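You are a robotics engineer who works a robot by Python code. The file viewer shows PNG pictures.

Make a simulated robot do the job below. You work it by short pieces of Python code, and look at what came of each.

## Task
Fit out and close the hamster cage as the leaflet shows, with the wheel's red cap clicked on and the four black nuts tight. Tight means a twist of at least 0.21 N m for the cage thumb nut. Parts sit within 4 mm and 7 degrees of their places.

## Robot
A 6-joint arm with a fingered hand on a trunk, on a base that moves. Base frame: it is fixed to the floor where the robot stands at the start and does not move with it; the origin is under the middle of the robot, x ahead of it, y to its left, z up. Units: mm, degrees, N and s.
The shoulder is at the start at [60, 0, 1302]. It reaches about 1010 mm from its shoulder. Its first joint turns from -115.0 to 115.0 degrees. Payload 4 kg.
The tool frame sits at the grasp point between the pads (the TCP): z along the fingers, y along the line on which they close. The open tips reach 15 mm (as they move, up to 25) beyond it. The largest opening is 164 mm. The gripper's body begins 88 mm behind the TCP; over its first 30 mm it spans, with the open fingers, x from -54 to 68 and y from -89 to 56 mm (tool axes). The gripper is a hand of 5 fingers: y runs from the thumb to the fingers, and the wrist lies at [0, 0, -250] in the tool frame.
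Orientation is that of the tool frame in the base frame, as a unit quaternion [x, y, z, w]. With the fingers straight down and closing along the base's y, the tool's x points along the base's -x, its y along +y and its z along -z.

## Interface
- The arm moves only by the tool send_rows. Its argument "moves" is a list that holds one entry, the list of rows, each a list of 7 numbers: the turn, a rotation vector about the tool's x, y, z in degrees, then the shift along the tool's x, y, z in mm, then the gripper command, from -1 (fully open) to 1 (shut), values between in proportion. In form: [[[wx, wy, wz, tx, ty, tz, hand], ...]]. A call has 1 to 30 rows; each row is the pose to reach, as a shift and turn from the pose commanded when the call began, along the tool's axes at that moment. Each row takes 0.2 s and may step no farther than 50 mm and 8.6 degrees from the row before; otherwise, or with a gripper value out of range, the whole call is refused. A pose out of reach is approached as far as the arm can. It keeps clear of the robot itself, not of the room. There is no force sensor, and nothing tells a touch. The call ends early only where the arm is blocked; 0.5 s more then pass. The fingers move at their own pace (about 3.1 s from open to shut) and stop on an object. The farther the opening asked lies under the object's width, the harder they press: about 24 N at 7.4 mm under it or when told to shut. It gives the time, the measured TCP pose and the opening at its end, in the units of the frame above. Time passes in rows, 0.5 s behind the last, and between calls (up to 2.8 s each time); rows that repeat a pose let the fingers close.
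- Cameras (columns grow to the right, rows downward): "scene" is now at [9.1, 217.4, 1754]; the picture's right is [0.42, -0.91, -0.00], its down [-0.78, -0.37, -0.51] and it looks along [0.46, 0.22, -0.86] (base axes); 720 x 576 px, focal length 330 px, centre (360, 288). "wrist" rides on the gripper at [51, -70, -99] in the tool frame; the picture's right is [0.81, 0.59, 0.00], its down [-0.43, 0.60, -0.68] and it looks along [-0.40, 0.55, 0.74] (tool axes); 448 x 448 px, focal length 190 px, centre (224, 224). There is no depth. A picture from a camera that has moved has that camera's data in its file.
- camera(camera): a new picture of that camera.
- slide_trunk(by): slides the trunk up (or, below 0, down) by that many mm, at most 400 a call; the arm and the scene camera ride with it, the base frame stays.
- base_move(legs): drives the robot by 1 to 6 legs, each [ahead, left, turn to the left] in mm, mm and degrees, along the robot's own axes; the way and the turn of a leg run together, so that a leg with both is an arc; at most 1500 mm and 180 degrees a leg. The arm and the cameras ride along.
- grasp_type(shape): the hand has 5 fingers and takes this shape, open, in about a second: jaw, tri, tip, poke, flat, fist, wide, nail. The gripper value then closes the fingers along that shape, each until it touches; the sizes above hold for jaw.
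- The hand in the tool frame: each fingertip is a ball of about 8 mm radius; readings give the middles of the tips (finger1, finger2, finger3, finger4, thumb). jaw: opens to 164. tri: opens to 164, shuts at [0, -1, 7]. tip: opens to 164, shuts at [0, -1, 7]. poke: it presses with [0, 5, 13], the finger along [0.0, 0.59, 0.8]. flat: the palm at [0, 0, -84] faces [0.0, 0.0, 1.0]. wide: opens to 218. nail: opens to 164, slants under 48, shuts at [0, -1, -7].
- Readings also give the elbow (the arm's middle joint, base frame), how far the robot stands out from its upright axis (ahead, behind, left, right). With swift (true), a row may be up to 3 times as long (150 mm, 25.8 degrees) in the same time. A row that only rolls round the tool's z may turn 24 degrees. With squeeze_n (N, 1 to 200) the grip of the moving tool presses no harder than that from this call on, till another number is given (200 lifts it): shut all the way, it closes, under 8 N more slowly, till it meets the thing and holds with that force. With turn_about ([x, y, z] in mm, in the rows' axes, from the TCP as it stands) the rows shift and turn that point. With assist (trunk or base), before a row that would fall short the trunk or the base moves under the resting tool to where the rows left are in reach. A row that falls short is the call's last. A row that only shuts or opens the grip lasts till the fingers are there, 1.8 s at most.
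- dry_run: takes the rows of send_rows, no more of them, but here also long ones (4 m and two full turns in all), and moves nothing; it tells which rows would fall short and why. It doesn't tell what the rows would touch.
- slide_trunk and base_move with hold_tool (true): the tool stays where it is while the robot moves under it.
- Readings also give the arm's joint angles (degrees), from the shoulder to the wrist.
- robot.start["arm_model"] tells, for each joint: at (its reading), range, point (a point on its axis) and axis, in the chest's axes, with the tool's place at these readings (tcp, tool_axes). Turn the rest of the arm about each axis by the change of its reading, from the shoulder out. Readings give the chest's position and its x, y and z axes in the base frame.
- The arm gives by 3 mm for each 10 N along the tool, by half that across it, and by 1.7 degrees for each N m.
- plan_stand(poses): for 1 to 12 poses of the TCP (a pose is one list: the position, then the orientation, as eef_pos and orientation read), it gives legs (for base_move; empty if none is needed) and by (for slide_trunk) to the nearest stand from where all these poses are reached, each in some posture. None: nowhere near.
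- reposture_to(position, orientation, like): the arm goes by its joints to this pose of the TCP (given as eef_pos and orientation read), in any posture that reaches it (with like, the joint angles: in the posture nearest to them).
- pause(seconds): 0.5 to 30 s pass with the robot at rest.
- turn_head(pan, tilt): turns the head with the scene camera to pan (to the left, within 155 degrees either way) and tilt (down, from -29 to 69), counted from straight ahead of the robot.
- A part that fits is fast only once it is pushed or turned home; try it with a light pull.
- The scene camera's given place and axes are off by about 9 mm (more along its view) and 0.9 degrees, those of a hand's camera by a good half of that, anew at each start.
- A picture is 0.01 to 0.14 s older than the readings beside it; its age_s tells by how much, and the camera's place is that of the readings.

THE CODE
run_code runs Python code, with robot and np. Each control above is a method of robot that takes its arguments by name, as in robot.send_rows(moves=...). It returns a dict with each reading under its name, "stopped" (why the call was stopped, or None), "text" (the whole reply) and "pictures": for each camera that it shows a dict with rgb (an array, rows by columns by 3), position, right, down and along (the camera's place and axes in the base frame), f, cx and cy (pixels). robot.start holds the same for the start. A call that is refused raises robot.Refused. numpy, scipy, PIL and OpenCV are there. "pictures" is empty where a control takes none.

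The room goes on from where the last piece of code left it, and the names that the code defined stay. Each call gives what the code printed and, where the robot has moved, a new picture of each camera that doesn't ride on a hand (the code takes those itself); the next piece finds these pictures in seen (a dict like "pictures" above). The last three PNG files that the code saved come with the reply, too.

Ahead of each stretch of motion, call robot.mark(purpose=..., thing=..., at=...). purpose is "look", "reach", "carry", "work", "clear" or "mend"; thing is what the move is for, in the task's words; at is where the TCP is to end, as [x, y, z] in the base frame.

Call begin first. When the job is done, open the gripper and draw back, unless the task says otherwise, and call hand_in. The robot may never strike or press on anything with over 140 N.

Request:
begin()

```text
The code runs in /workdir/runs/start0.
time: 0.0
eef_pos: [483.4, -152.5, 1062.7]
orientation: [0.0, 1.0, 0.0, -0.002]
gripper_width: 164.0
shape: jaw
fingertips: [[85.5, -28.3, 7.1], [52.8, 72.5, 7.2], [-53.3, 72.6, 6.7], [-85.3, -27.6, 6.8], [0.2, -90.7, 7.2]]
joint angles: [19.9, 22.8, 0.0, 120.0, 0.0, 37.2, -109.9]
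elbow: [223.1, -59.1, 1609.9]
trunk travel left (down, up): [-830.0, 160.0]
robot x, y, heading: [0.1, 0.1, 0.2]
stands out: [579.0, 308.0, 308.0, 308.0]
chest position: [0.9, 0.7, 1301.7]
chest axes: [[1.0, 0.0, -0.0012], [0.0, 1.0, -0.0003], [0.0012, 0.0003, 1.0]]
head pan, tilt: [25.1, 59.3]
at 0 s; pictures: scene
```

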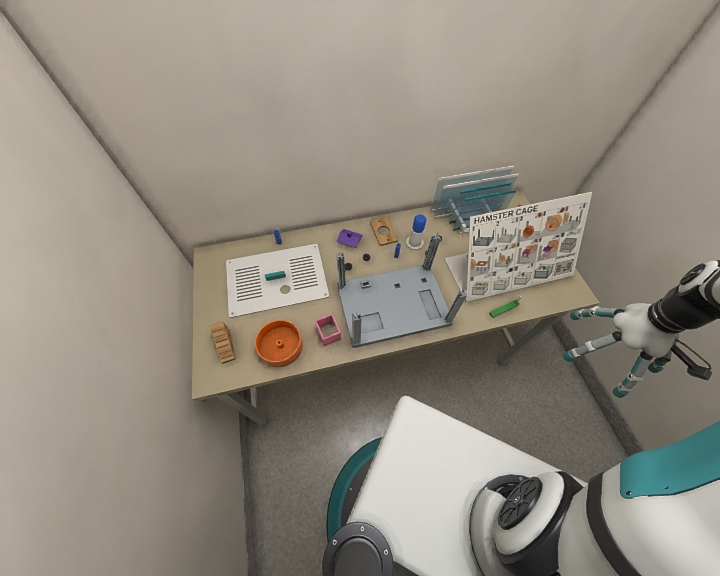

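```python
import numpy as np, cv2
from PIL import Image
s=robot.start
for k,v in s.items():
    if k not in('pictures','text'): print(k,v)
print(s['text'])
p=s['pictures']['scene']
print({k:v for k,v in p.items() if k!='rgb'})
im=Image.fromarray(p['rgb'])
im.crop((180,150,620,420)).resize((1760,1080),Image.LANCZOS).save('a.png')
im.crop((450,180,610,310)).resize((1600,1300),Image.LANCZOS).save('b.png')
```

```text
stopped None
time 0.0
eef_pos [483.4, -152.5, 1062.7]
orientation [0.0, 1.0, 0.0, -0.002]
gripper_width 164.0
shape jaw
fingertips [[85.5, -28.3, 7.1], [52.8, 72.5, 7.2], [-53.3, 72.6, 6.7], [-85.3, -27.6, 6.8], [0.2, -90.7, 7.2]]
joint angles [19.9, 22.8, 0.0, 120.0, 0.0, 37.2, -109.9]
elbow [223.1, -59.1, 1609.9]
trunk travel left (down, up) [-830.0, 160.0]
robot x, y, heading [0.1, 0.1, 0.2]
stands out [579.0, 308.0, 308.0, 308.0]
chest position [0.9, 0.7, 1301.7]
chest axes [[1.0, 0.0, -0.0012], [0.0, 1.0, -0.0003], [0.0012, 0.0003, 1.0]]
head pan, tilt [25.1, 59.3]
arm_model {'at': [19.93, 22.81, 0.0, 120.02, 0.0, 37.16, -109.93], 'range': [[-112.0, 112.0], [-18.0, 155.0], [0.0, 0.0], [2.0, 147.0], [-164.0, 164.0], [-81.0, 81.0], [-172.0, 172.0]], 'point': [[58.5, -0.4, -99.6], [58.4, -0.4, 0.4], [96.9, -14.4, 98.0], [220.4, -59.3, 310.6], [323.1, -96.5, 231.2], [479.5, -153.1, 12.3], [479.6, -153.1, -57.7]], 'axis': [[0.0012, 0.0003, -1.0], [0.3409, 0.9401, 0.0007], [0.0, 0.0, 0.0], [0.3409, 0.9401, 0.0007], [0.5689, -0.2057, -0.7962], [0.3409, 0.9401, 0.0007], [0.0014, 0.0002, -1.0]], 'slides': [False, False, False, False, False, False, False], 'tcp': [479.9, -153.0, -237.7], 'tool_axes': [[-1.0, 0.0, -0.0014], [0.0, 1.0, 0.0002], [0.0014, 0.0002, -1.0]]}
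time: 0.0
eef_pos: [483.4, -152.5, 1062.7]
orientation: [0.0, 1.0, 0.0, -0.002]
gripper_width: 164.0
shape: jaw
fingertips: [[85.5, -28.3, 7.1], [52.8, 72.5, 7.2], [-53.3, 72.6, 6.7], [-85.3, -27.6, 6.8], [0.2, -90.7, 7.2]]
joint angles: [19.9, 22.8, 0.0, 120.0, 0.0, 37.2, -109.9]
elbow: [223.1, -59.1, 1609.9]
trunk travel left (down, up): [-830.0, 160.0]
robot x, y, heading: [0.1, 0.1, 0.2]
stands out: [579.0, 308.0, 308.0, 308.0]
chest position: [0.9, 0.7, 1301.7]
chest axes: [[1.0, 0.0, -0.0012], [0.0, 1.0, -0.0003], [0.0012, 0.0003, 1.0]]
head pan, tilt: [25.1, 59.3]
{'position': array([   9.1,  217.4, 1754. ]), 'right': array([ 4.250e-01, -9.052e-01, -2.000e-04]), 'down': array([-0.7793, -0.3657, -0.5088]), 'along': array([ 0.4605,  0.2164, -0.8609]), 'f': 329.6, 'cx': 360.0, 'cy': 288.0, 'age_s': 0.128}
at 0 s; pictures: a.png, b.png
```

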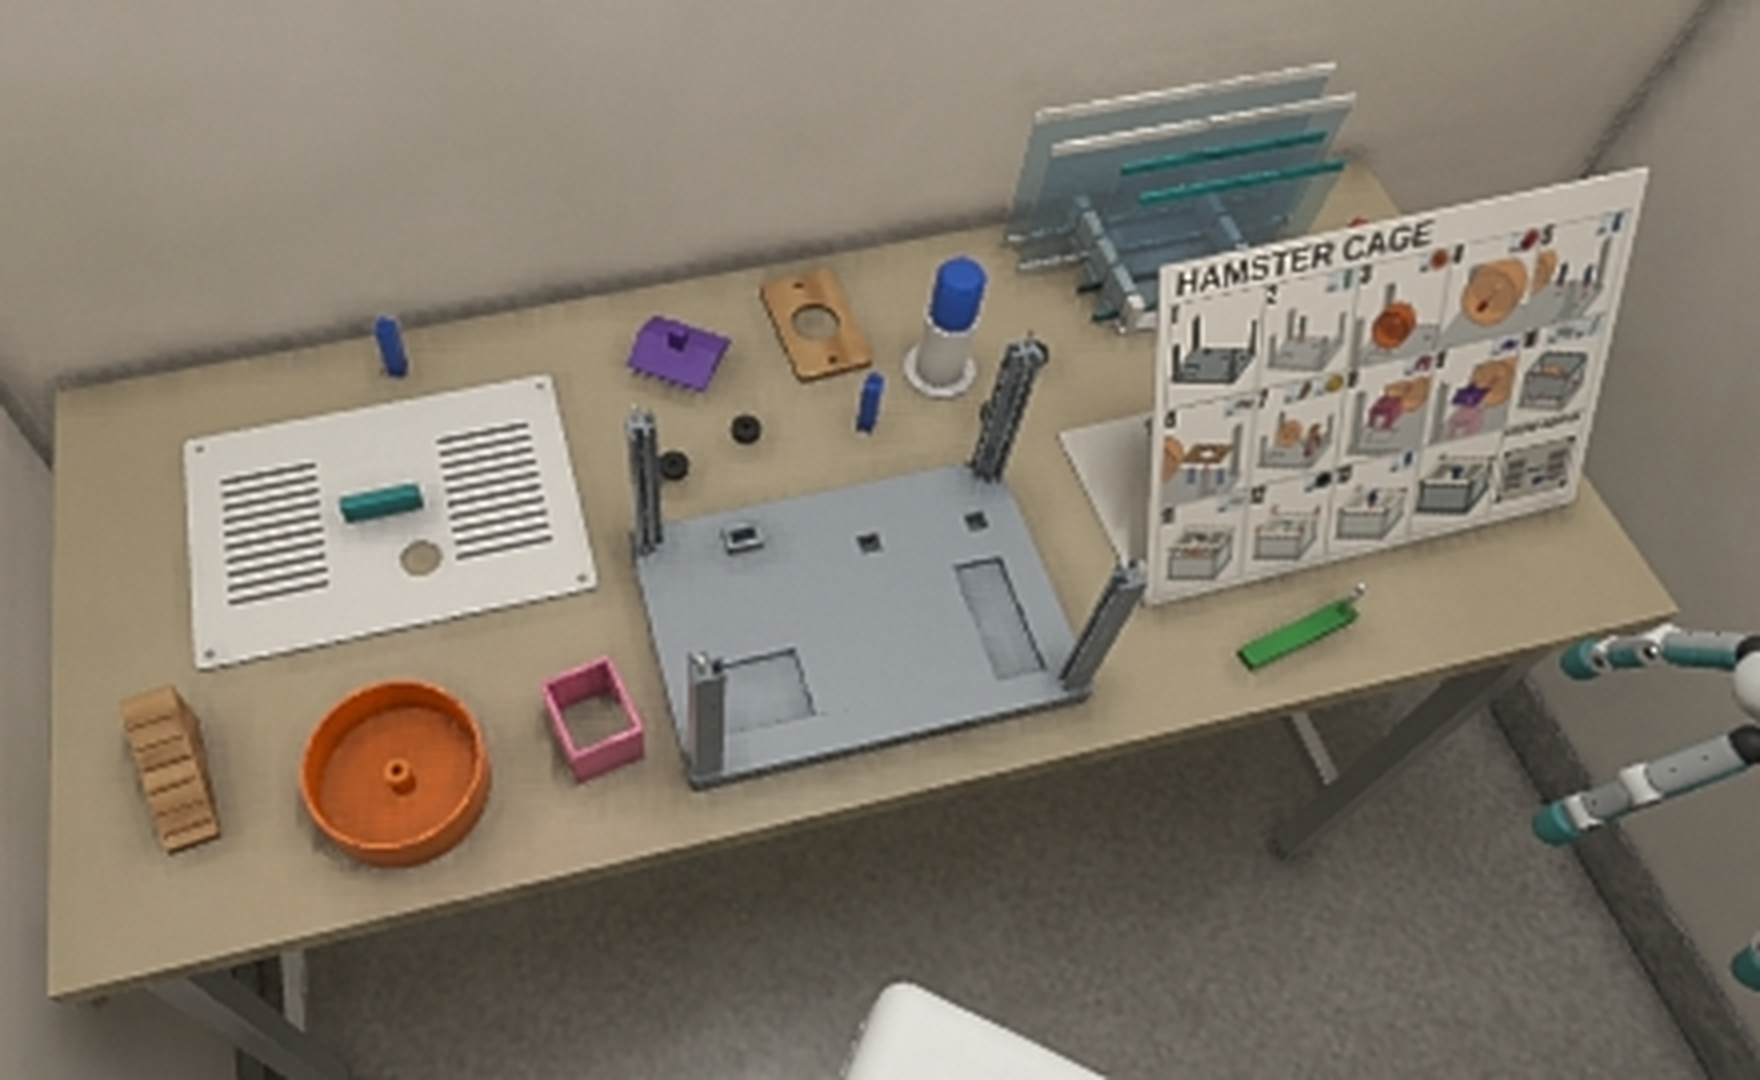

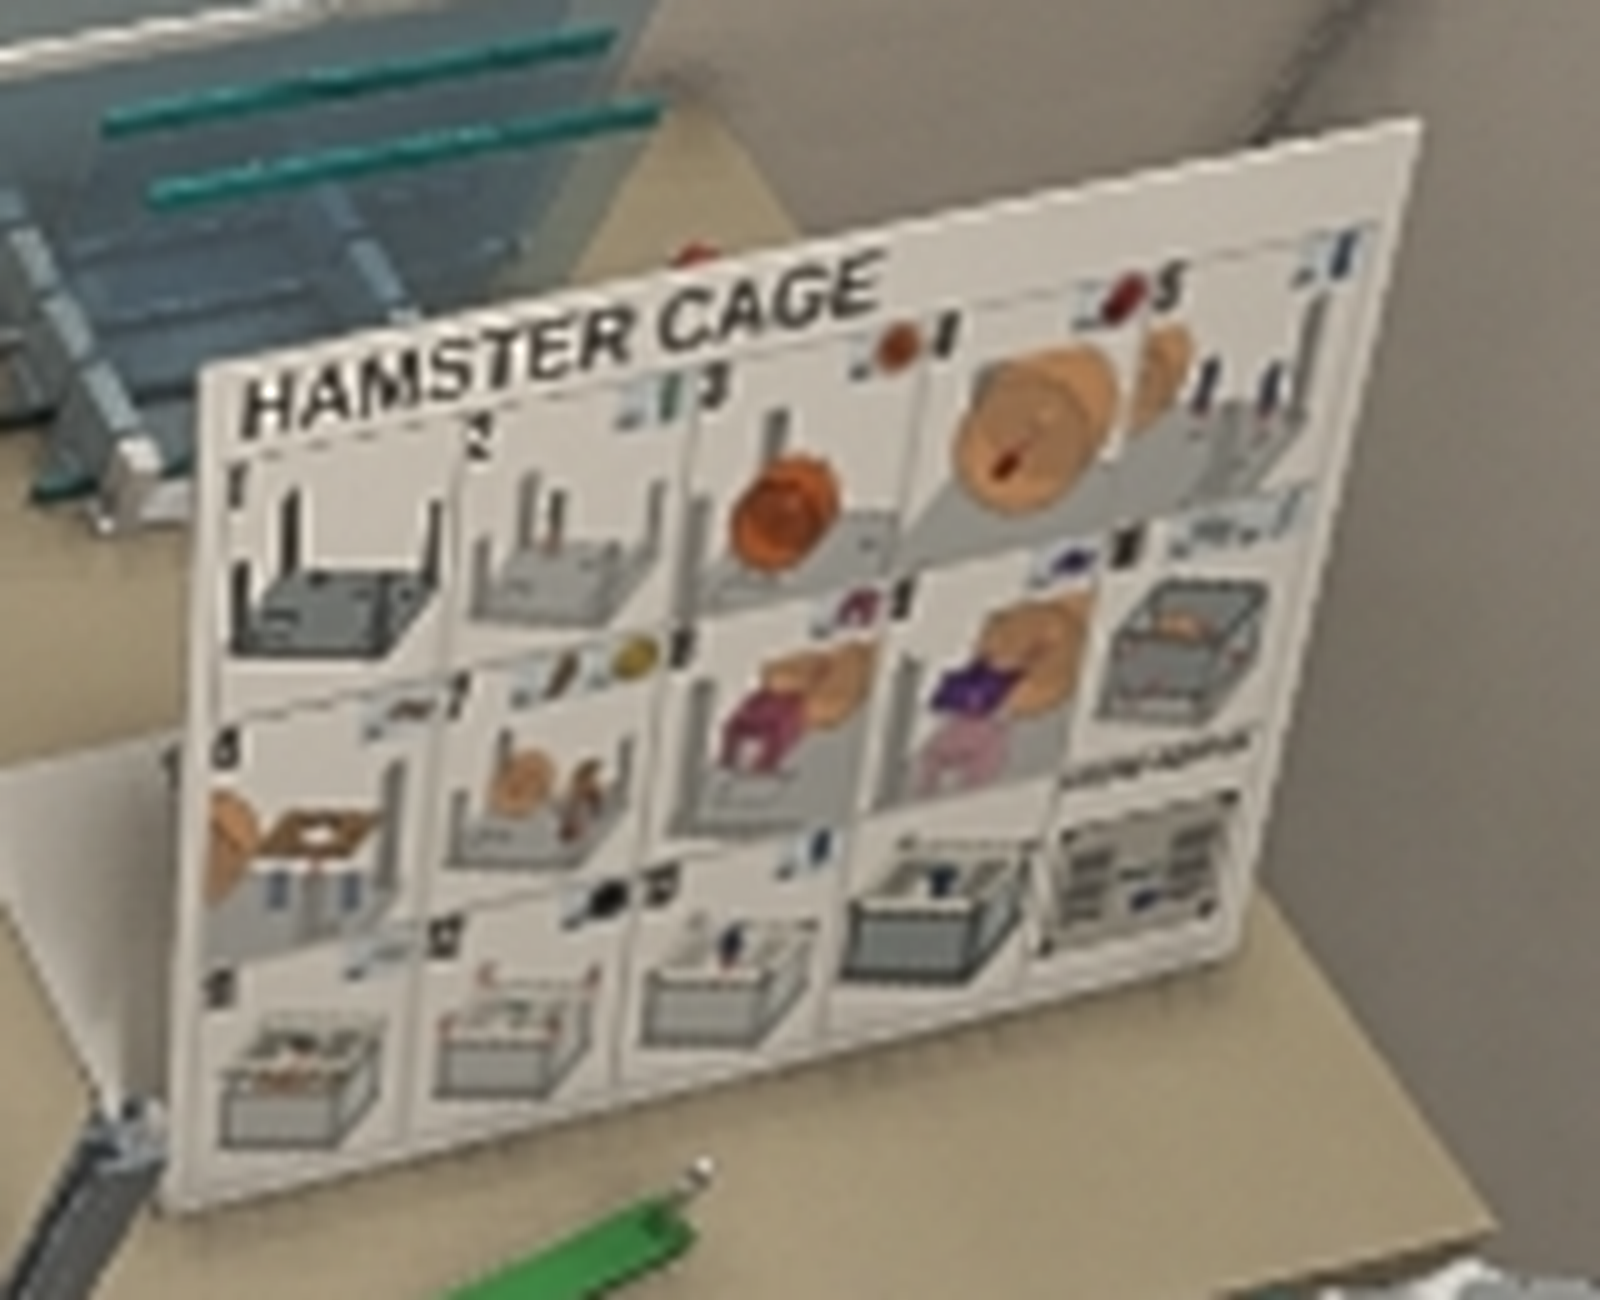

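```python
from scipy.spatial.transform import Rotation as Rot
np.set_printoptions(precision=1,suppress=True,linewidth=160)
def ray(p,u,v):
    d=p['along']+p['right']*(u-p['cx'])/p['f']+p['down']*(v-p['cy'])/p['f']
    return np.array(p['position'],float),d/np.linalg.norm(d)
def onz(p,u,v,z):
    o,d=ray(p,u,v); return o+d*(z-o[2])/d[2]
def proj(p,X):
    X=np.asarray(X,float)-p['position']
    z=X@p['along']
    return np.stack([p['cx']+p['f']*(X@p['right'])/z,p['cy']+p['f']*(X@p['down'])/z],-1)
def tri(obs):
    A=np.zeros((3,3));b=np.zeros(3)
    for p,u,v in obs:
        o,d=ray(p,u,v);M=np.eye(3)-np.outer(d,d);A+=M;b+=M@o
    X=np.linalg.solve(A,b)
    return X,[np.round(proj(p,X)-[u,v],1) for p,u,v in obs]
S0=robot.start['pictures']['scene']
for z in (700,750,800,850,900):
    print(z,[onz(S0,u,v,z)[:2] for u,v in [(193,398),(598,303),(195,246),(520,190)]])
r=robot.camera(camera='wrist')
print(r['text'])
W0=r['pictures']['wrist']
print({k:v for k,v in W0.items() if k!='rgb'})
Image.fromarray(W0['rgb']).resize((1120,1120),Image.LANCZOS).save('a.png')
```

```text
700 [array([ -6.2, 782.9]), array([ 881.6, -323.6]), array([ 468.7, 1165.7]), array([1343.5,   47.7])]
750 [array([ -5.4, 756.1]), array([ 840.2, -298. ]), array([ 446.9, 1120.7]), array([1280.2,   55.7])]
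800 [array([ -4.7, 729.3]), array([ 798.8, -272.3]), array([ 425.1, 1075.7]), array([1216.9,   63.8])]
850 [array([ -4. , 702.5]), array([ 757.4, -246.6]), array([ 403.3, 1030.8]), array([1153.6,   71.8])]
900 [array([ -3.3, 675.6]), array([ 716., -221.]), array([381.4, 985.8]), array([1090.3,   79.9])]
taken
{'position': array([ 432. , -222.9, 1161.3]), 'right': array([-0.8,  0.6,  0. ]), 'down': array([0.4, 0.6, 0.7]), 'along': array([ 0.4,  0.5, -0.7]), 'f': 190.0, 'cx': 224.0, 'cy': 224.0, 'age_s': 0.127}
at 0 s; pictures: a.png
```

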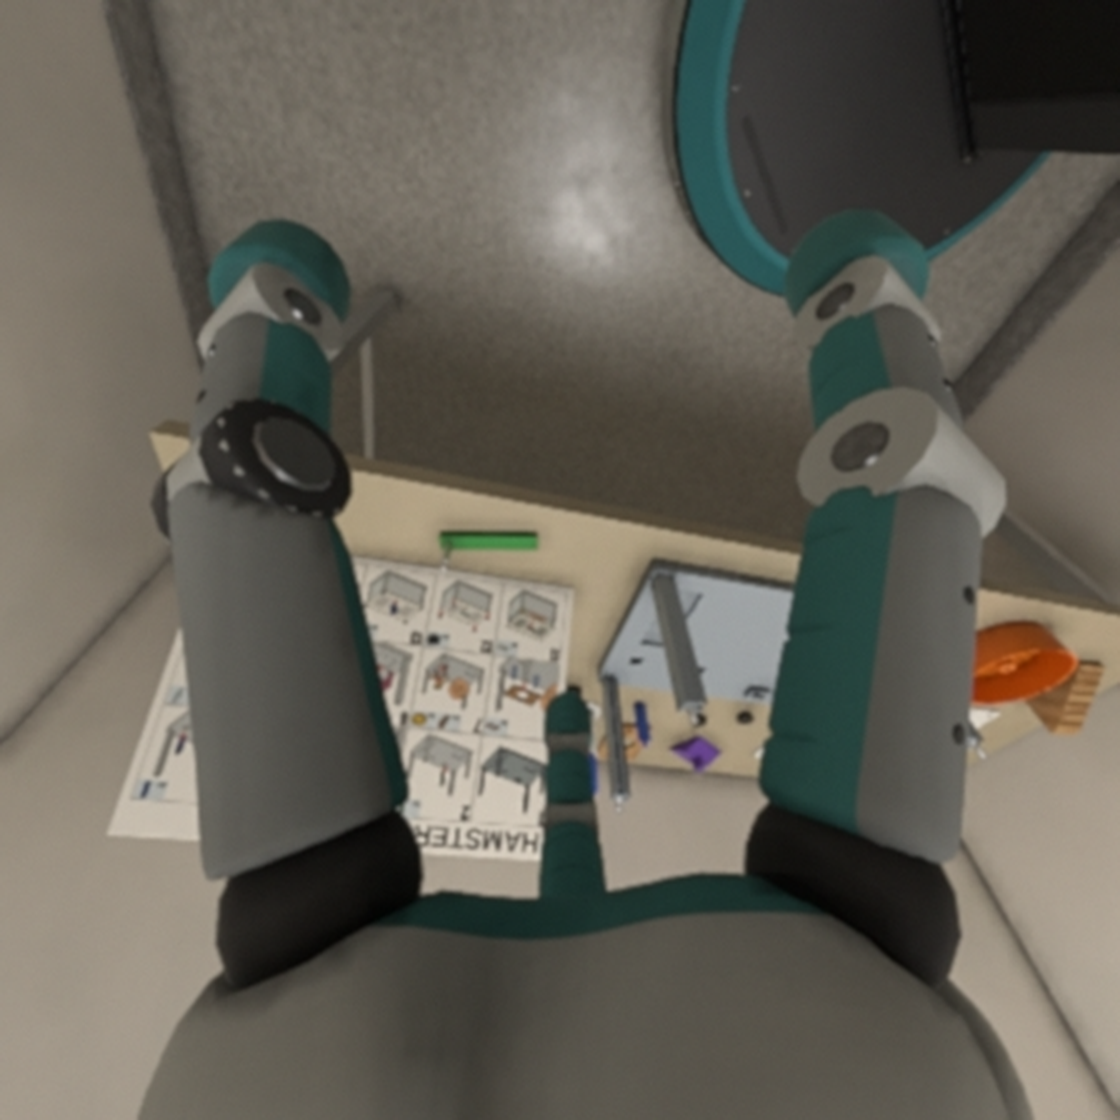

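```python
np.set_printoptions(precision=2,suppress=True,linewidth=160)
def c1(x,y): return (180+x/4,150+y/4)
def w1(x,y): return (x/2.5,y/2.5)
for n,a,b in [('corner',c1(1676,608),w1(151,432)),('green end',c1(1248,660),w1(537,540)),('leaflet TL',c1(1162,266),w1(570,860)),('leaflet TR',c1(1647,170),w1(108,832)),('leaf BL',c1(1148,603),w1(573,589)),('post FR top',c1(1130,565),w1(697,718)),('post BR top',c1(1030,338),w1(620,806)),('purple',c1(678,355),w1(696,752)),('nut',c1(746,429),w1(745,716))]:
    print(n,tri([(S0,*a),(W0,*b)]))
```

```text
corner (array([ 789.11, -265.59,  821.96]), [array([ 0.7, -0.6]), array([ 1.6, -0.6])])
green end (array([635.93,  25.53, 771.12]), [array([ 0.7, -2.3]), array([ 2. , -2.4])])
leaflet TL (array([ 744.99,  212.54, 1023.95]), [array([-2.3,  3.2]), array([-3. ,  3.8])])
leaflet TR (array([1002.91,  -95.37, 1026.55]), [array([-2.9,  1.5]), array([-5.1,  2.6])])
leaf BL (array([653.26, 114.69, 766.45]), [array([ 0.5, -1.6]), array([ 1.3, -1.5])])
post FR top (array([556.21, 153.51, 949.17]), [array([ 0.4, -1. ]), array([ 0.8, -1. ])])
post BR top (array([714.97, 282.34, 952.19]), [array([-0.2,  0.4]), array([-0.3,  0.4])])
purple (array([722.07, 596.16, 763.62]), [array([ 0.2, -0.4]), array([ 0.2, -0.3])])
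nut (array([613.51, 482.64, 803.08]), [array([-1.7,  6.7]), array([-3.6,  5.2])])
at 0 s; pictures: none, as the robot has not moved
```

```python
import time
ZT=770
a=onz(S0,*c1(50,997),ZT); b=onz(S0,*c1(1676,608),ZT)
d=a-b; TH=np.degrees(np.arctan2(d[1],d[0]))-90; print('heading',TH,np.linalg.norm(d))
RT=Rot.from_euler('z',TH,degrees=True).as_matrix()
def T(X): return np.asarray(X,float)@RT      # base -> table
def B(X): return np.asarray(X,float)@RT.T    # table -> base
for n,(x,y),h in [('FL',(50,997),0),('FR',(1676,608),0),('BL',(58,390),0),('BR',(1362,155),0),('cageFL',(693,788),0),('cageFR',(1090,698),0),('cageBL',(632,540),10),('cageBR',(1000,465),10),('socket',(743,535),20),('pegsock1',(869,542),10),('pegsock2',(975,520),10),('wheel',(397,772),40),('house',(593,703),50),('ramp',(170,770),40),('lidhandle',(381,500),20),('lid1',(196,668),0),('lid2',(597,590),0),('lid3',(551,376),0),('lid4',(184,441),0),('peg1',(396,370),0),('peg2',(866,427),0),('roof',(678,355),10),('plat',(815,323),5),('bottle',(940,372),0),('nut1',(746,429),10),('nut2',(674,465),10),('green1',(1248,660),5),('green2',(1350,610),5),('leafBL',(1148,603),0),('leafBR',(1580,503),0),('rack',(1125,325),0),('cap',(1357,224),20)]:
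    print(n,T(onz(S0,*c1(x,y),ZT+h)))
im=Image.fromarray(S0['rgb'])
im.crop((420,150,560,250)).resize((1400,1000),Image.BICUBIC).save('a.png')
im.crop((320,205,480,355)).resize((1280,1200),Image.BICUBIC).save('b.png')
print(robot.plan_stand(poses=[list(B([980,250,820]))+[0,1,0,0]]))
```

```text
heading 38.9904379671232 1331.3605307077657
FL [461.72 583.95 770.  ]
FR [ 461.72 -747.41  770.  ]
BL [1027.54  583.19  770.  ]
BR [1018.71 -749.34  770.  ]
cageFL [504.98  96.3  770.  ]
cageFR [ 502.56 -234.96  770.  ]
cageBL [732.7   96.58 780.  ]
cageBR [ 730.63 -238.61  780.  ]
socket [708.81   3.99 790.  ]
pegsock1 [ 681.83 -101.36  780.  ]
pegsock2 [ 681.14 -197.56  780.  ]
wheel [556.31 313.7  810.  ]
house [572.06 158.77 820.  ]
ramp [599.07 480.53 810.  ]
lidhandle [818.67 300.83 790.  ]
lid1 [704.12 470.21 770.  ]
lid2 [697.15 135.13 770.  ]
lid3 [933.49 132.73 770.  ]
lid4 [939.86 471.03 770.  ]
peg1 [975.56 273.55 770.  ]
peg2 [ 805.97 -137.77  770.  ]
roof [921.44  12.59 780.  ]
plat [ 932.11 -124.81  775.  ]
bottle [ 850.37 -224.28  770.  ]
nut1 [823.19 -28.24 780.  ]
nut2 [800.3   44.03 780.  ]
green1 [ 501.57 -372.01  775.  ]
green2 [ 523.99 -475.61  775.  ]
leafBL [ 573.03 -315.86  770.  ]
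leafBR [ 575.15 -727.81  770.  ]
rack [ 862.12 -416.07  770.  ]
cap [ 913.63 -679.39  790.  ]
{'stopped': None, 'text': 'legs: [[150.0, 375.0, 0.0]]\nby: -100.0', 'legs': [[150.0, 375.0, 0.0]], 'by': -100.0, 'pictures': {}}
at 0 s; pictures: scene, a.png, b.png
```

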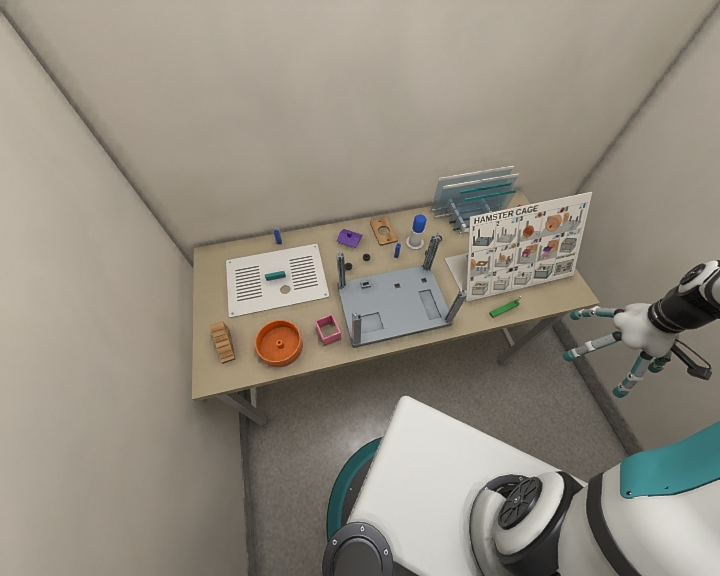

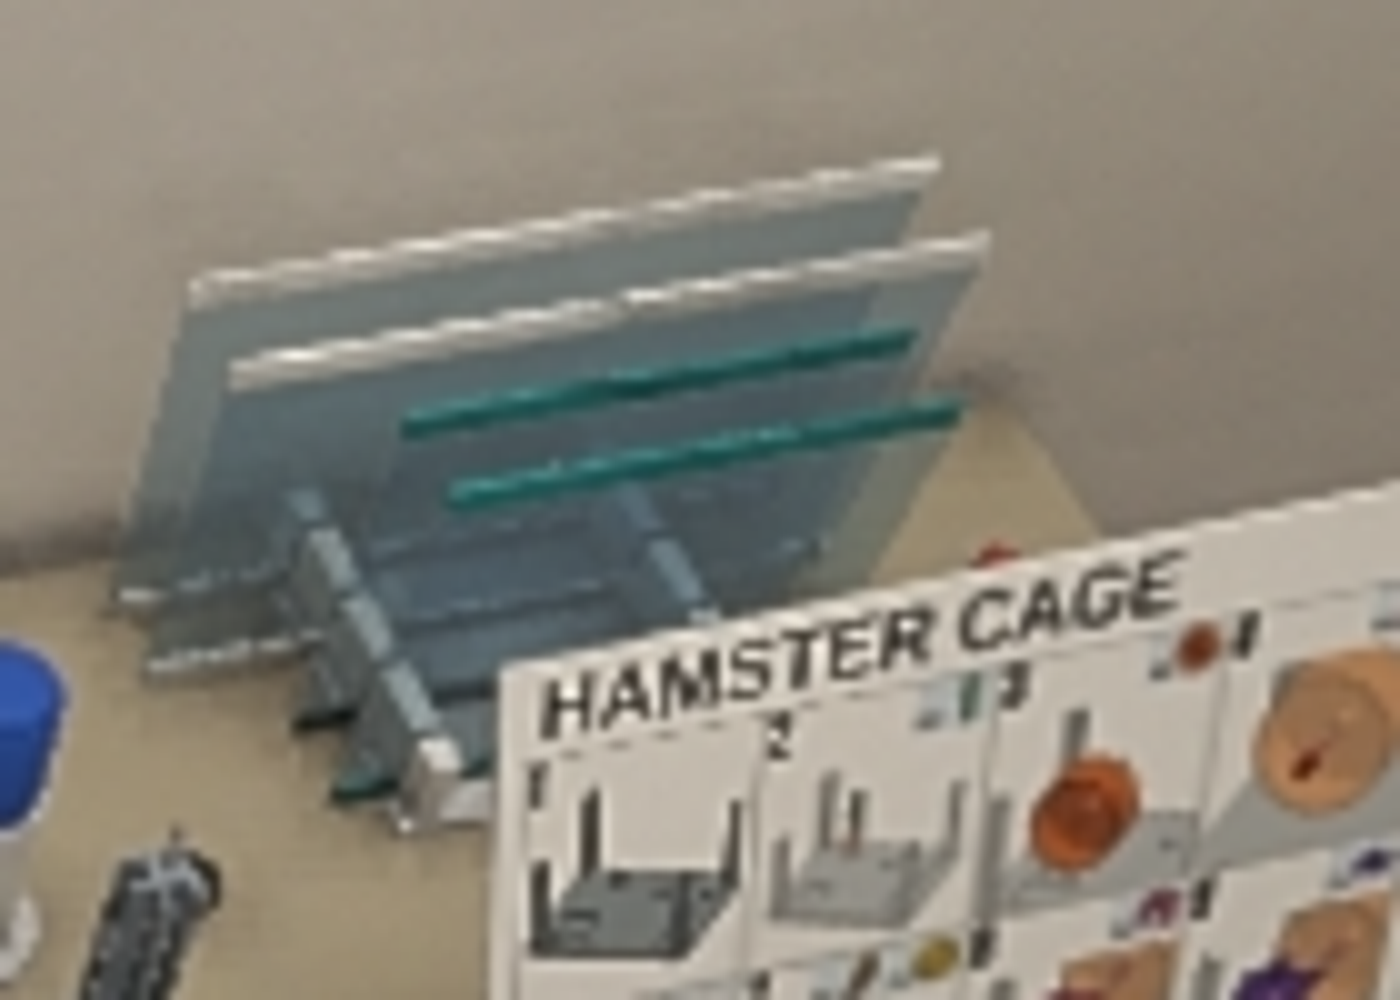

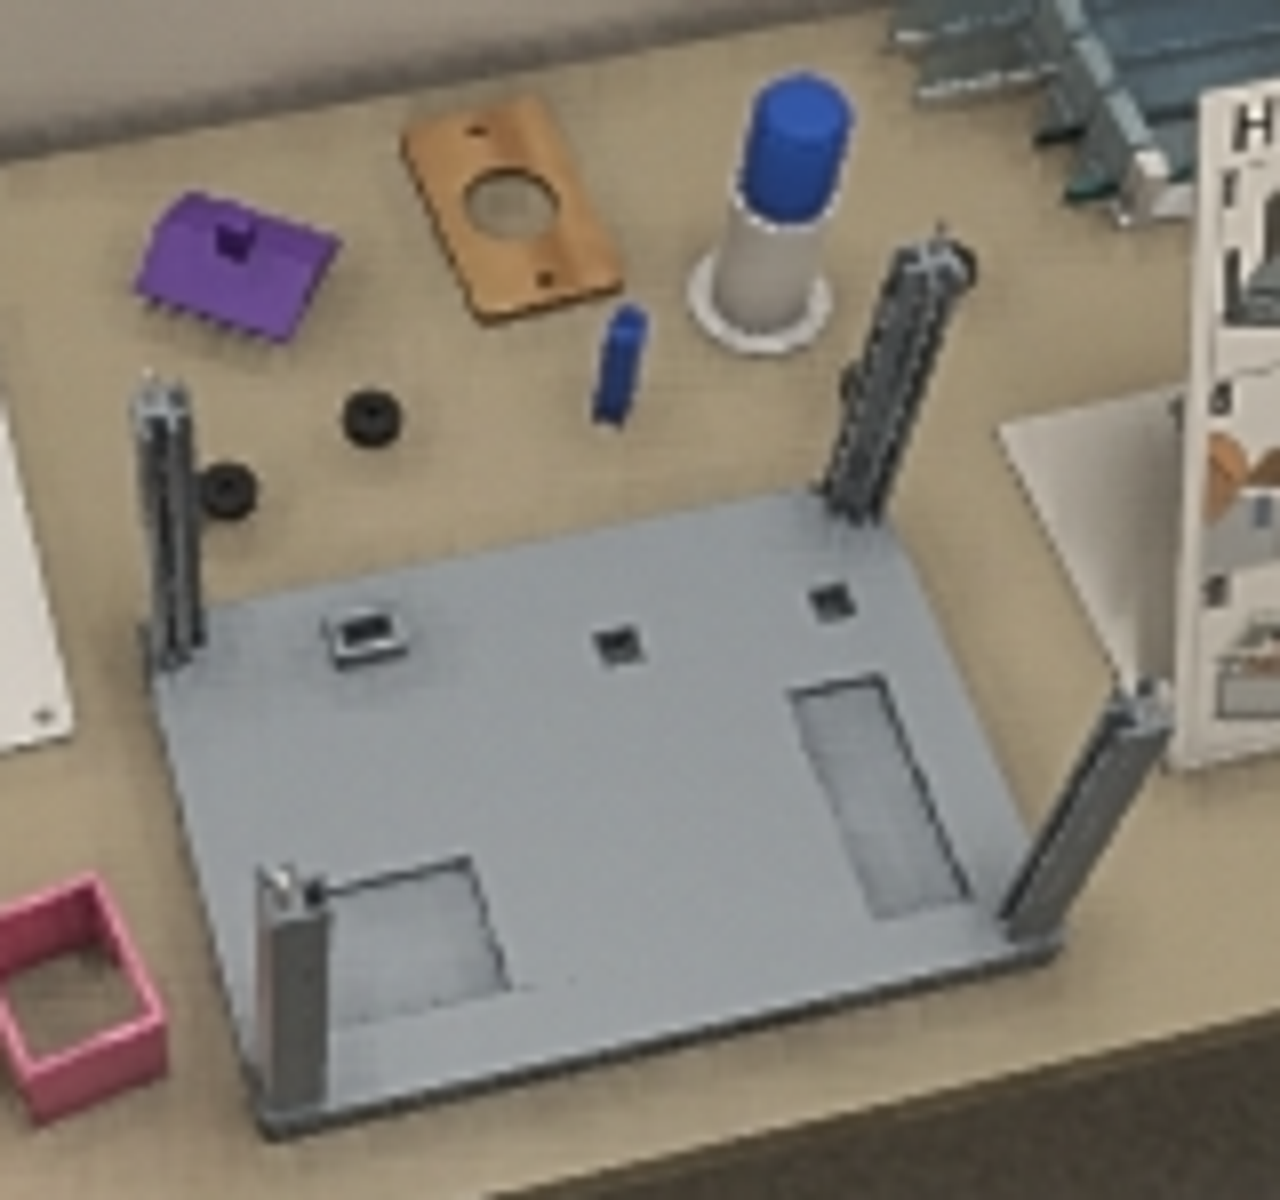

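```python
for z in (1202,1150,1100): print(z,onz(S0,403,397,z),onz(S0,590,482,z),onz(S0,349,524,z))
for z in (150,200,250,300,350): print(z,onz(W0,*w1(968,155),z),onz(W0,*w1(1120,152),z),onz(W0,*w1(680,140),z),onz(W0,*w1(790,290),z))
AM=robot.start['arm_model']
IDX=[0,1,3,4,5,6]
def fk_chest(q,full=False):
    R=np.eye(3);t=np.zeros(3);pts=[]
    for i in range(7):
        ax=np.array(AM['axis'][i]);pt=np.array(AM['point'][i])
        pts.append(R@pt+t)
        if np.linalg.norm(ax)<.5: continue
        Ri=Rot.from_rotvec(ax/np.linalg.norm(ax)*np.radians(q[i]-AM['at'][i])).as_matrix()
        t=R@(pt-Ri@pt)+t;R=R@Ri
    P=R@np.array(AM['tcp'])+t;Rt=R@np.array(AM['tool_axes']).T
    return (P,Rt,pts) if full else (P,Rt)
from scipy.optimize import least_squares
LO=np.array([AM['range'][i][0] for i in IDX]);HI=np.array([AM['range'][i][1] for i in IDX])
def ik(P,R,stand,q0=None):
    # P,R in table frame; stand=(X,Y,heading rel. table,z of chest)
    Rs=Rot.from_euler('z',stand[2],degrees=True).as_matrix()
    Pc=Rs.T@(np.array(P,float)-[stand[0],stand[1],stand[3]]);Rc=Rs.T@R
    def f(x):
        q=np.zeros(7);q[IDX]=x;p,r=fk_chest(q)
        return np.r_[p-Pc,200*Rot.from_matrix(r@Rc.T).as_rotvec()]
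    best=None
    starts=[np.array(q0)[IDX]] if q0 is not None else [np.array([0,40,100,0,30,j]) for j in(-100,0,100)]+[np.array([0,40,100,0,-50,j]) for j in(-100,0,100)]
    for x0 in starts:
        s=least_squares(f,np.clip(x0,LO+1e-3,HI-1e-3),bounds=(LO,HI))
        if best is None or s.cost<best.cost-1e-3: best=s
    q=np.zeros(7);q[IDX]=best.x
    return q,np.sqrt(2*best.cost)
print(fk_chest(AM['at']))
print(fk_chest([0,0,0,0,0,0,0],True))
```

```text
1202 [ 147.6   205.26 1202.  ] [ 151.03  -82.5  1202.  ] [ -41.22  210.53 1202.  ]
1150 [ 160.65  204.12 1150.  ] [ 164.4  -110.75 1150.  ] [ -45.95  209.89 1150.  ]
1100 [ 173.19  203.02 1100.  ] [ 177.25 -137.92 1100.  ] [ -50.51  209.27 1100.  ]
150 [-81.76 195.84 150.  ] [-281.03  335.92  150.  ] [287.99 -95.05 150.  ] [214.77 221.86 150.  ]
200 [-56.36 175.14 200.  ] [-245.78  308.29  200.  ] [ 295.11 -101.37  200.  ] [225.51 199.87 200.  ]
250 [-30.96 154.43 250.  ] [-210.53  280.66  250.  ] [ 302.23 -107.69  250.  ] [236.25 177.88 250.  ]
300 [ -5.55 133.73 300.  ] [-175.27  253.03  300.  ] [ 309.35 -114.01  300.  ] [246.99 155.89 300.  ]
350 [ 19.85 113.03 350.  ] [-140.02  225.4   350.  ] [ 316.47 -120.33  350.  ] [257.73 133.9  350.  ]
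(array([ 479.9, -153. , -237.7]), array([[-1.,  0.,  0.],
       [ 0.,  1.,  0.],
       [-0.,  0., -1.]]))
(array([  57.16,   -0.77, 1007.35]), array([[ 0., -1., -0.],
       [ 1.,  0., -0.],
       [ 0., -0.,  1.]]), [array([ 58.5,  -0.4, -99.6]), array([58.39, -0.39,  0.4 ]), array([ 58.3 ,  -0.4 , 106.25]), array([ 96.96,  -0.43, 353.17]), array([ 57.87,  -0.49, 482.43]), array([ 57.55,  -0.62, 757.35]), array([ 57.45,  -0.66, 827.35])])
at 0 s; pictures: none, as the robot has not moved
```

```python
import pickle
from scipy.spatial.transform import Slerp
TH=39.0; RT=Rot.from_euler('z',TH,degrees=True).as_matrix()
PICS={}; ST={}
def state(r):
    ST['r']=r; ST['P']=T(r['eef_pos']); ST['R']=RT.T@Rot.from_quat(r['orientation']).as_matrix()
    ST['q']=np.array(r['joint angles']); ST['tips']=np.array(r['fingertips']); ST['w']=r['gripper_width']
    ST['chest']=T(r['chest position']); ST['chestR']=RT.T@np.array(r['chest axes']).T
    ST['xyh']=np.array(r['robot x, y, heading']); ST['head']=np.array(r['head pan, tilt']); ST['t']=r['time']
def store(name,p,cam):
    d=dict(rgb=p['rgb'],f=p['f'],cx=p['cx'],cy=p['cy'],cam=cam,
           p0=T(p['position']),R0=RT.T@np.stack([p['right'],p['down'],p['along']],1),
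           P=ST['P'].copy(),R=ST['R'].copy(),tips=ST['tips'].copy(),chest=ST['chest'].copy(),q=ST['q'].copy(),head=ST['head'].copy(),xyh=ST['xyh'].copy(),cmdP=CMD['P'].copy(),cmdR=CMD['R'].copy())
    u,_,vt=np.linalg.svd(d['R0']); d['R0']=u@vt
    PICS[name]=d; return d
CAL={'scene':np.zeros(6),'wrist':np.zeros(6)}
def campose(d):
    if 'pose' in d: return d['pose']
    c=CAL[d['cam']]
    return d['p0']+d['R0']@c[:3], d['R0']@Rot.from_rotvec(np.radians(c[3:])).as_matrix()
def G(d): return PICS[d] if isinstance(d,str) else d
def ray(d,u,v):
    d=G(d);o,R=campose(d);x=R@np.array([(u-d['cx'])/d['f'],(v-d['cy'])/d['f'],1]);return o,x/np.linalg.norm(x)
def proj(d,X):
    d=G(d);o,R=campose(d);x=(np.asarray(X,float)-o)@R
    return np.stack([d['cx']+d['f']*x[...,0]/x[...,2],d['cy']+d['f']*x[...,1]/x[...,2]],-1)
def snap(name,cam):
    r=robot.camera(camera=cam); return store(name,r['pictures'][cam],cam)
state(robot.start); CMD={'P':ST['P'].copy(),'R':ST['R'].copy(),'g':-1.0}
store('s0',S0,'scene'); store('w0',W0,'wrist')
def sync(): CMD['P']=ST['P'].copy(); CMD['R']=ST['R'].copy()
def report():
    e=ST['P']-CMD['P']; a=np.degrees(Rot.from_matrix(ST['R']@CMD['R'].T).as_rotvec())
    print('t',ST['t'],'stopped',ST['r']['stopped'],'P',ST['P'],'err',e,'rot err',a,'w',ST['w'],'q',ST['q'],'chest',ST['chest'])
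def view(name,box=None,k=None,fn='a.png',pts=None,lines=None,grid=False,gamma=None,ret=False):
    d=G(name);im=d['rgb']
    if box is None: box=(0,0,im.shape[1],im.shape[0])
    x0,y0,x1,y1=[int(round(b)) for b in box]
    if k is None: k=max(1,int(1000/max(x1-x0,y1-y0)))
    c=np.array(Image.fromarray(im).crop((x0,y0,x1,y1)).resize((int((x1-x0)*k),int((y1-y0)*k)),Image.BICUBIC))
    if gamma: c=(255*(c/255.)**gamma).astype(np.uint8)
    tp=lambda uv:(int(round(((uv[0]-x0)*k-.5)*16)),int(round(((uv[1]-y0)*k-.5)*16)))
    if lines is not None:
        for L in lines:
            L=np.asarray(L,float);o,R=campose(d)
            if (((L-o)@R)[:,2]<5).any(): continue
            uv=proj(d,L)
            for i in range(len(uv)-1): cv2.line(c,tp(uv[i]),tp(uv[i+1]),(255,0,0),1,cv2.LINE_AA,4)
    if pts is not None:
        for uv in proj(d,np.atleast_2d(pts)): cv2.circle(c,tp(uv),40,(255,255,0),1,cv2.LINE_AA,4)
    if grid:
        st=10 if (x1-x0)<=200 else 20 if (x1-x0)<=450 else 50
        for x in range((x0//st+1)*st,x1,st):
            cv2.line(c,(int((x-x0)*k),0),(int((x-x0)*k),8),(255,255,0),1); cv2.putText(c,str(x),(int((x-x0)*k)-12,20),0,.38,(255,255,0),1)
        for y in range((y0//st+1)*st,y1,st):
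            cv2.line(c,(0,int((y-y0)*k)),(8,int((y-y0)*k)),(255,255,0),1); cv2.putText(c,str(y),(10,int((y-y0)*k)+4),0,.38,(255,255,0),1)
    if ret: return c
    Image.fromarray(c).save(fn); print(fn,name if isinstance(name,str) else '','box',(x0,y0,x1,y1),'k',k)
def mark(purpose,thing,at): robot.mark(purpose=purpose,thing=thing,at=[float(v) for v in B(at)])
def trunk(by,hold=False):
    c0=ST['chest'].copy()
    r=robot.slide_trunk(by=by,hold_tool=True) if hold else robot.slide_trunk(by=by)
    state(r)
    if not hold: CMD['P']=CMD['P']+[0,0,by]
    report()
mark('reach','green wheel stand',ST['P']+[0,0,-150])
trunk(-150)
snap('s1','scene'); snap('w1','wrist')
view('s1',(140,90,680,400),3)
```

```text
t 2.4 stopped None P [ 278.79 -421.47  911.8 ] err [-0.91  1.25 -0.9 ] rot err [0. 0. 0.] w 164.0 q [  19.9   22.8    0.   119.9   -0.1   37.3 -109.9] chest [   1.71   -0.74 1150.5 ]
a.png s1 box (140, 90, 680, 400) k 3
at 2 s; pictures: scene, a.png
```

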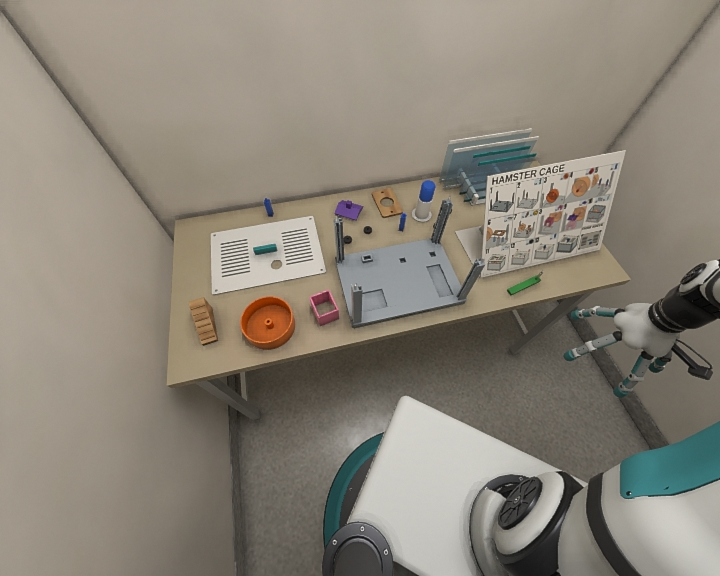

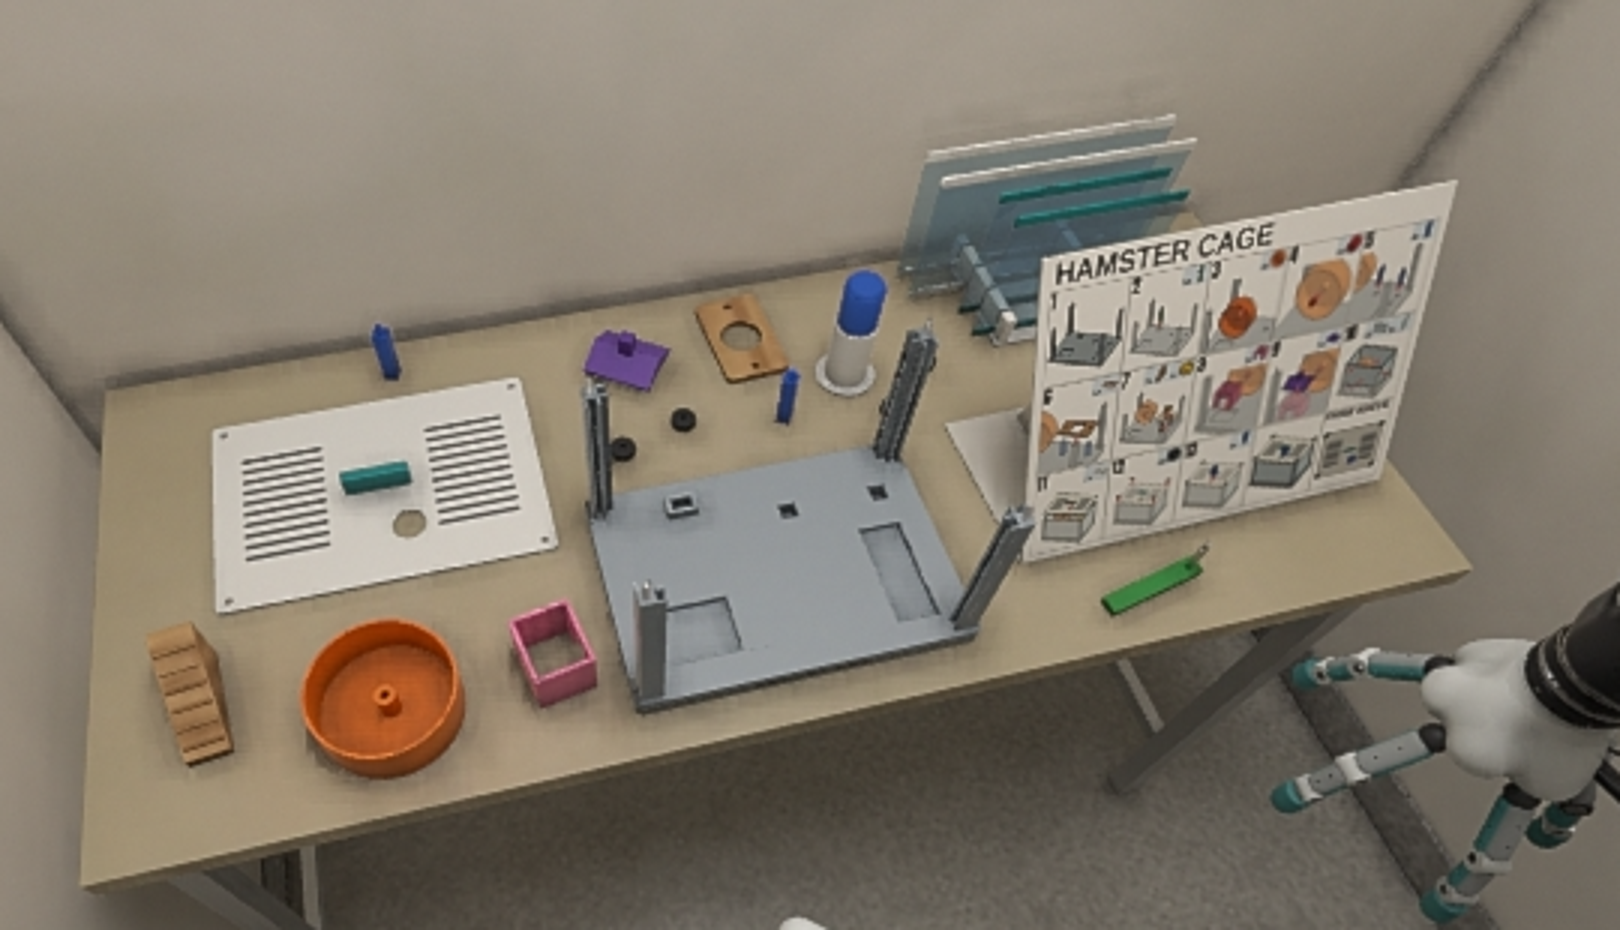

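```python
for n in ('s0','s1','w0','w1'):
    d=PICS[n]; print(n,d['p0'],'in tool',d['R'].T@(d['p0']-d['P']),Rot.from_matrix(d['R'].T@d['R0']).as_rotvec(degrees=True),Rot.from_matrix(d['R0']).as_rotvec(degrees=True))
a=[robot.camera(camera='wrist') for i in range(3)]
print([np.abs(x['pictures']['wrist']['rgb'].astype(float)-PICS['w1']['rgb']).mean() for x in a],[x['pictures']['wrist']['position'] for x in a])
b=[robot.camera(camera='scene') for i in range(2)]
print([np.abs(x['pictures']['scene']['rgb'].astype(float)-PICS['s1']['rgb']).mean() for x in b],[x['pictures']['scene']['position'] for x in b], b[0].keys())
view('w1',None,2.5)
```

```text
s0 [ 143.89  163.22 1754.  ] in tool [ 477.06  369.9  -689.4 ] [  19.67  -30.77 -111.96] [-97.22 124.12 -33.92]
s1 [ 143.67  163.27 1603.8 ] in tool [ 475.76  369.4  -690.1 ] [  19.66  -30.78 -111.96] [-97.22 124.11 -33.92]
w0 [ 195.45 -445.09 1161.3 ] in tool [ 51.79 -70.4  -98.39] [-41.19 -13.55  34.21] [ 89.83 117.12  45.62]
w1 [ 195.31 -445.75 1011.5 ] in tool [ 50.  -71.4 -99.5] [-41.19 -13.53  34.23] [ 89.87 117.12  45.62]
[np.float64(2.523733126062925), np.float64(3.338521736819728), np.float64(0.8229083625637755)] [array([ 432.3, -223.5, 1011.5]), array([ 432.3, -223.5, 1011.5]), array([ 432.3, -223.5, 1011.5])]
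[np.float64(0.8073680234053497), np.float64(0.806858442644033)] [array([   8.9,  217.3, 1603.8]), array([   8.9,  217.3, 1603.8])] dict_keys(['stopped', 'text', 'taken', 'pictures'])
a.png w1 box (0, 0, 448, 448) k 2.5
at 2 s; pictures: a.png
```

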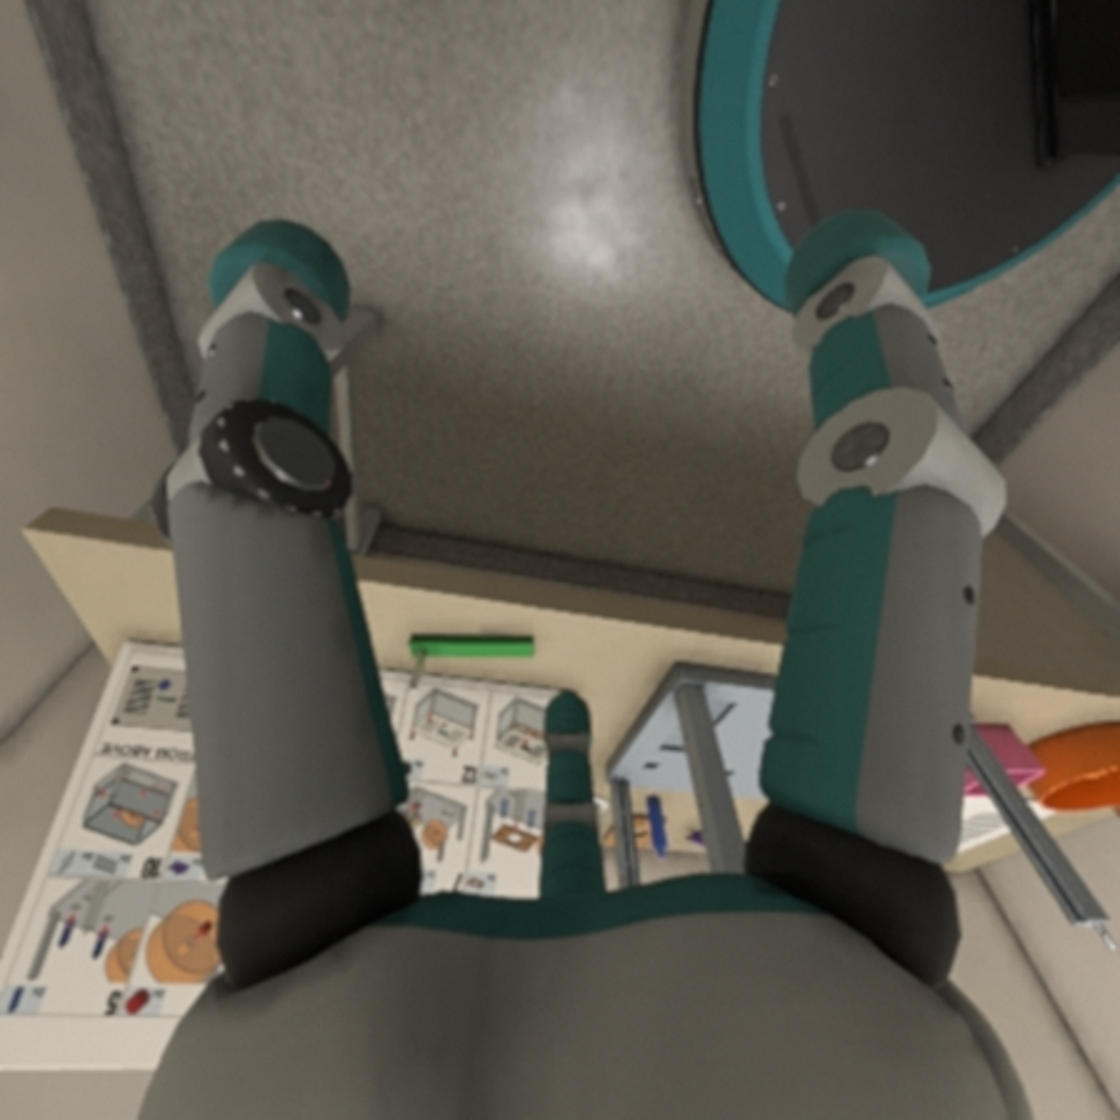

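```python
def multi(items,fn='a.png',cols=None):
    ims=[view(*it[:3],ret=True,**(it[3] if len(it)>3 else dict(grid=True))) for it in items]
    cols=cols or len(ims); rows=[]
    h=max(i.shape[0] for i in ims);w=max(i.shape[1] for i in ims)
    ims=[np.pad(i,((0,h-i.shape[0]),(0,w-i.shape[1]),(0,0))) for i in ims]
    while len(ims)%cols: ims.append(np.zeros_like(ims[0]))
    Image.fromarray(np.vstack([np.hstack(ims[i:i+cols]) for i in range(0,len(ims),cols)])).save(fn); print(fn,'tile',w,h)
multi([('s0',(480,280,540,330),12),('s1',(495,255,555,305),12),('w0',(165,195,225,245),12),('w1',(158,235,218,285),12)],cols=2)
```

```text
a.png tile 720 600
at 2 s; pictures: a.png
```

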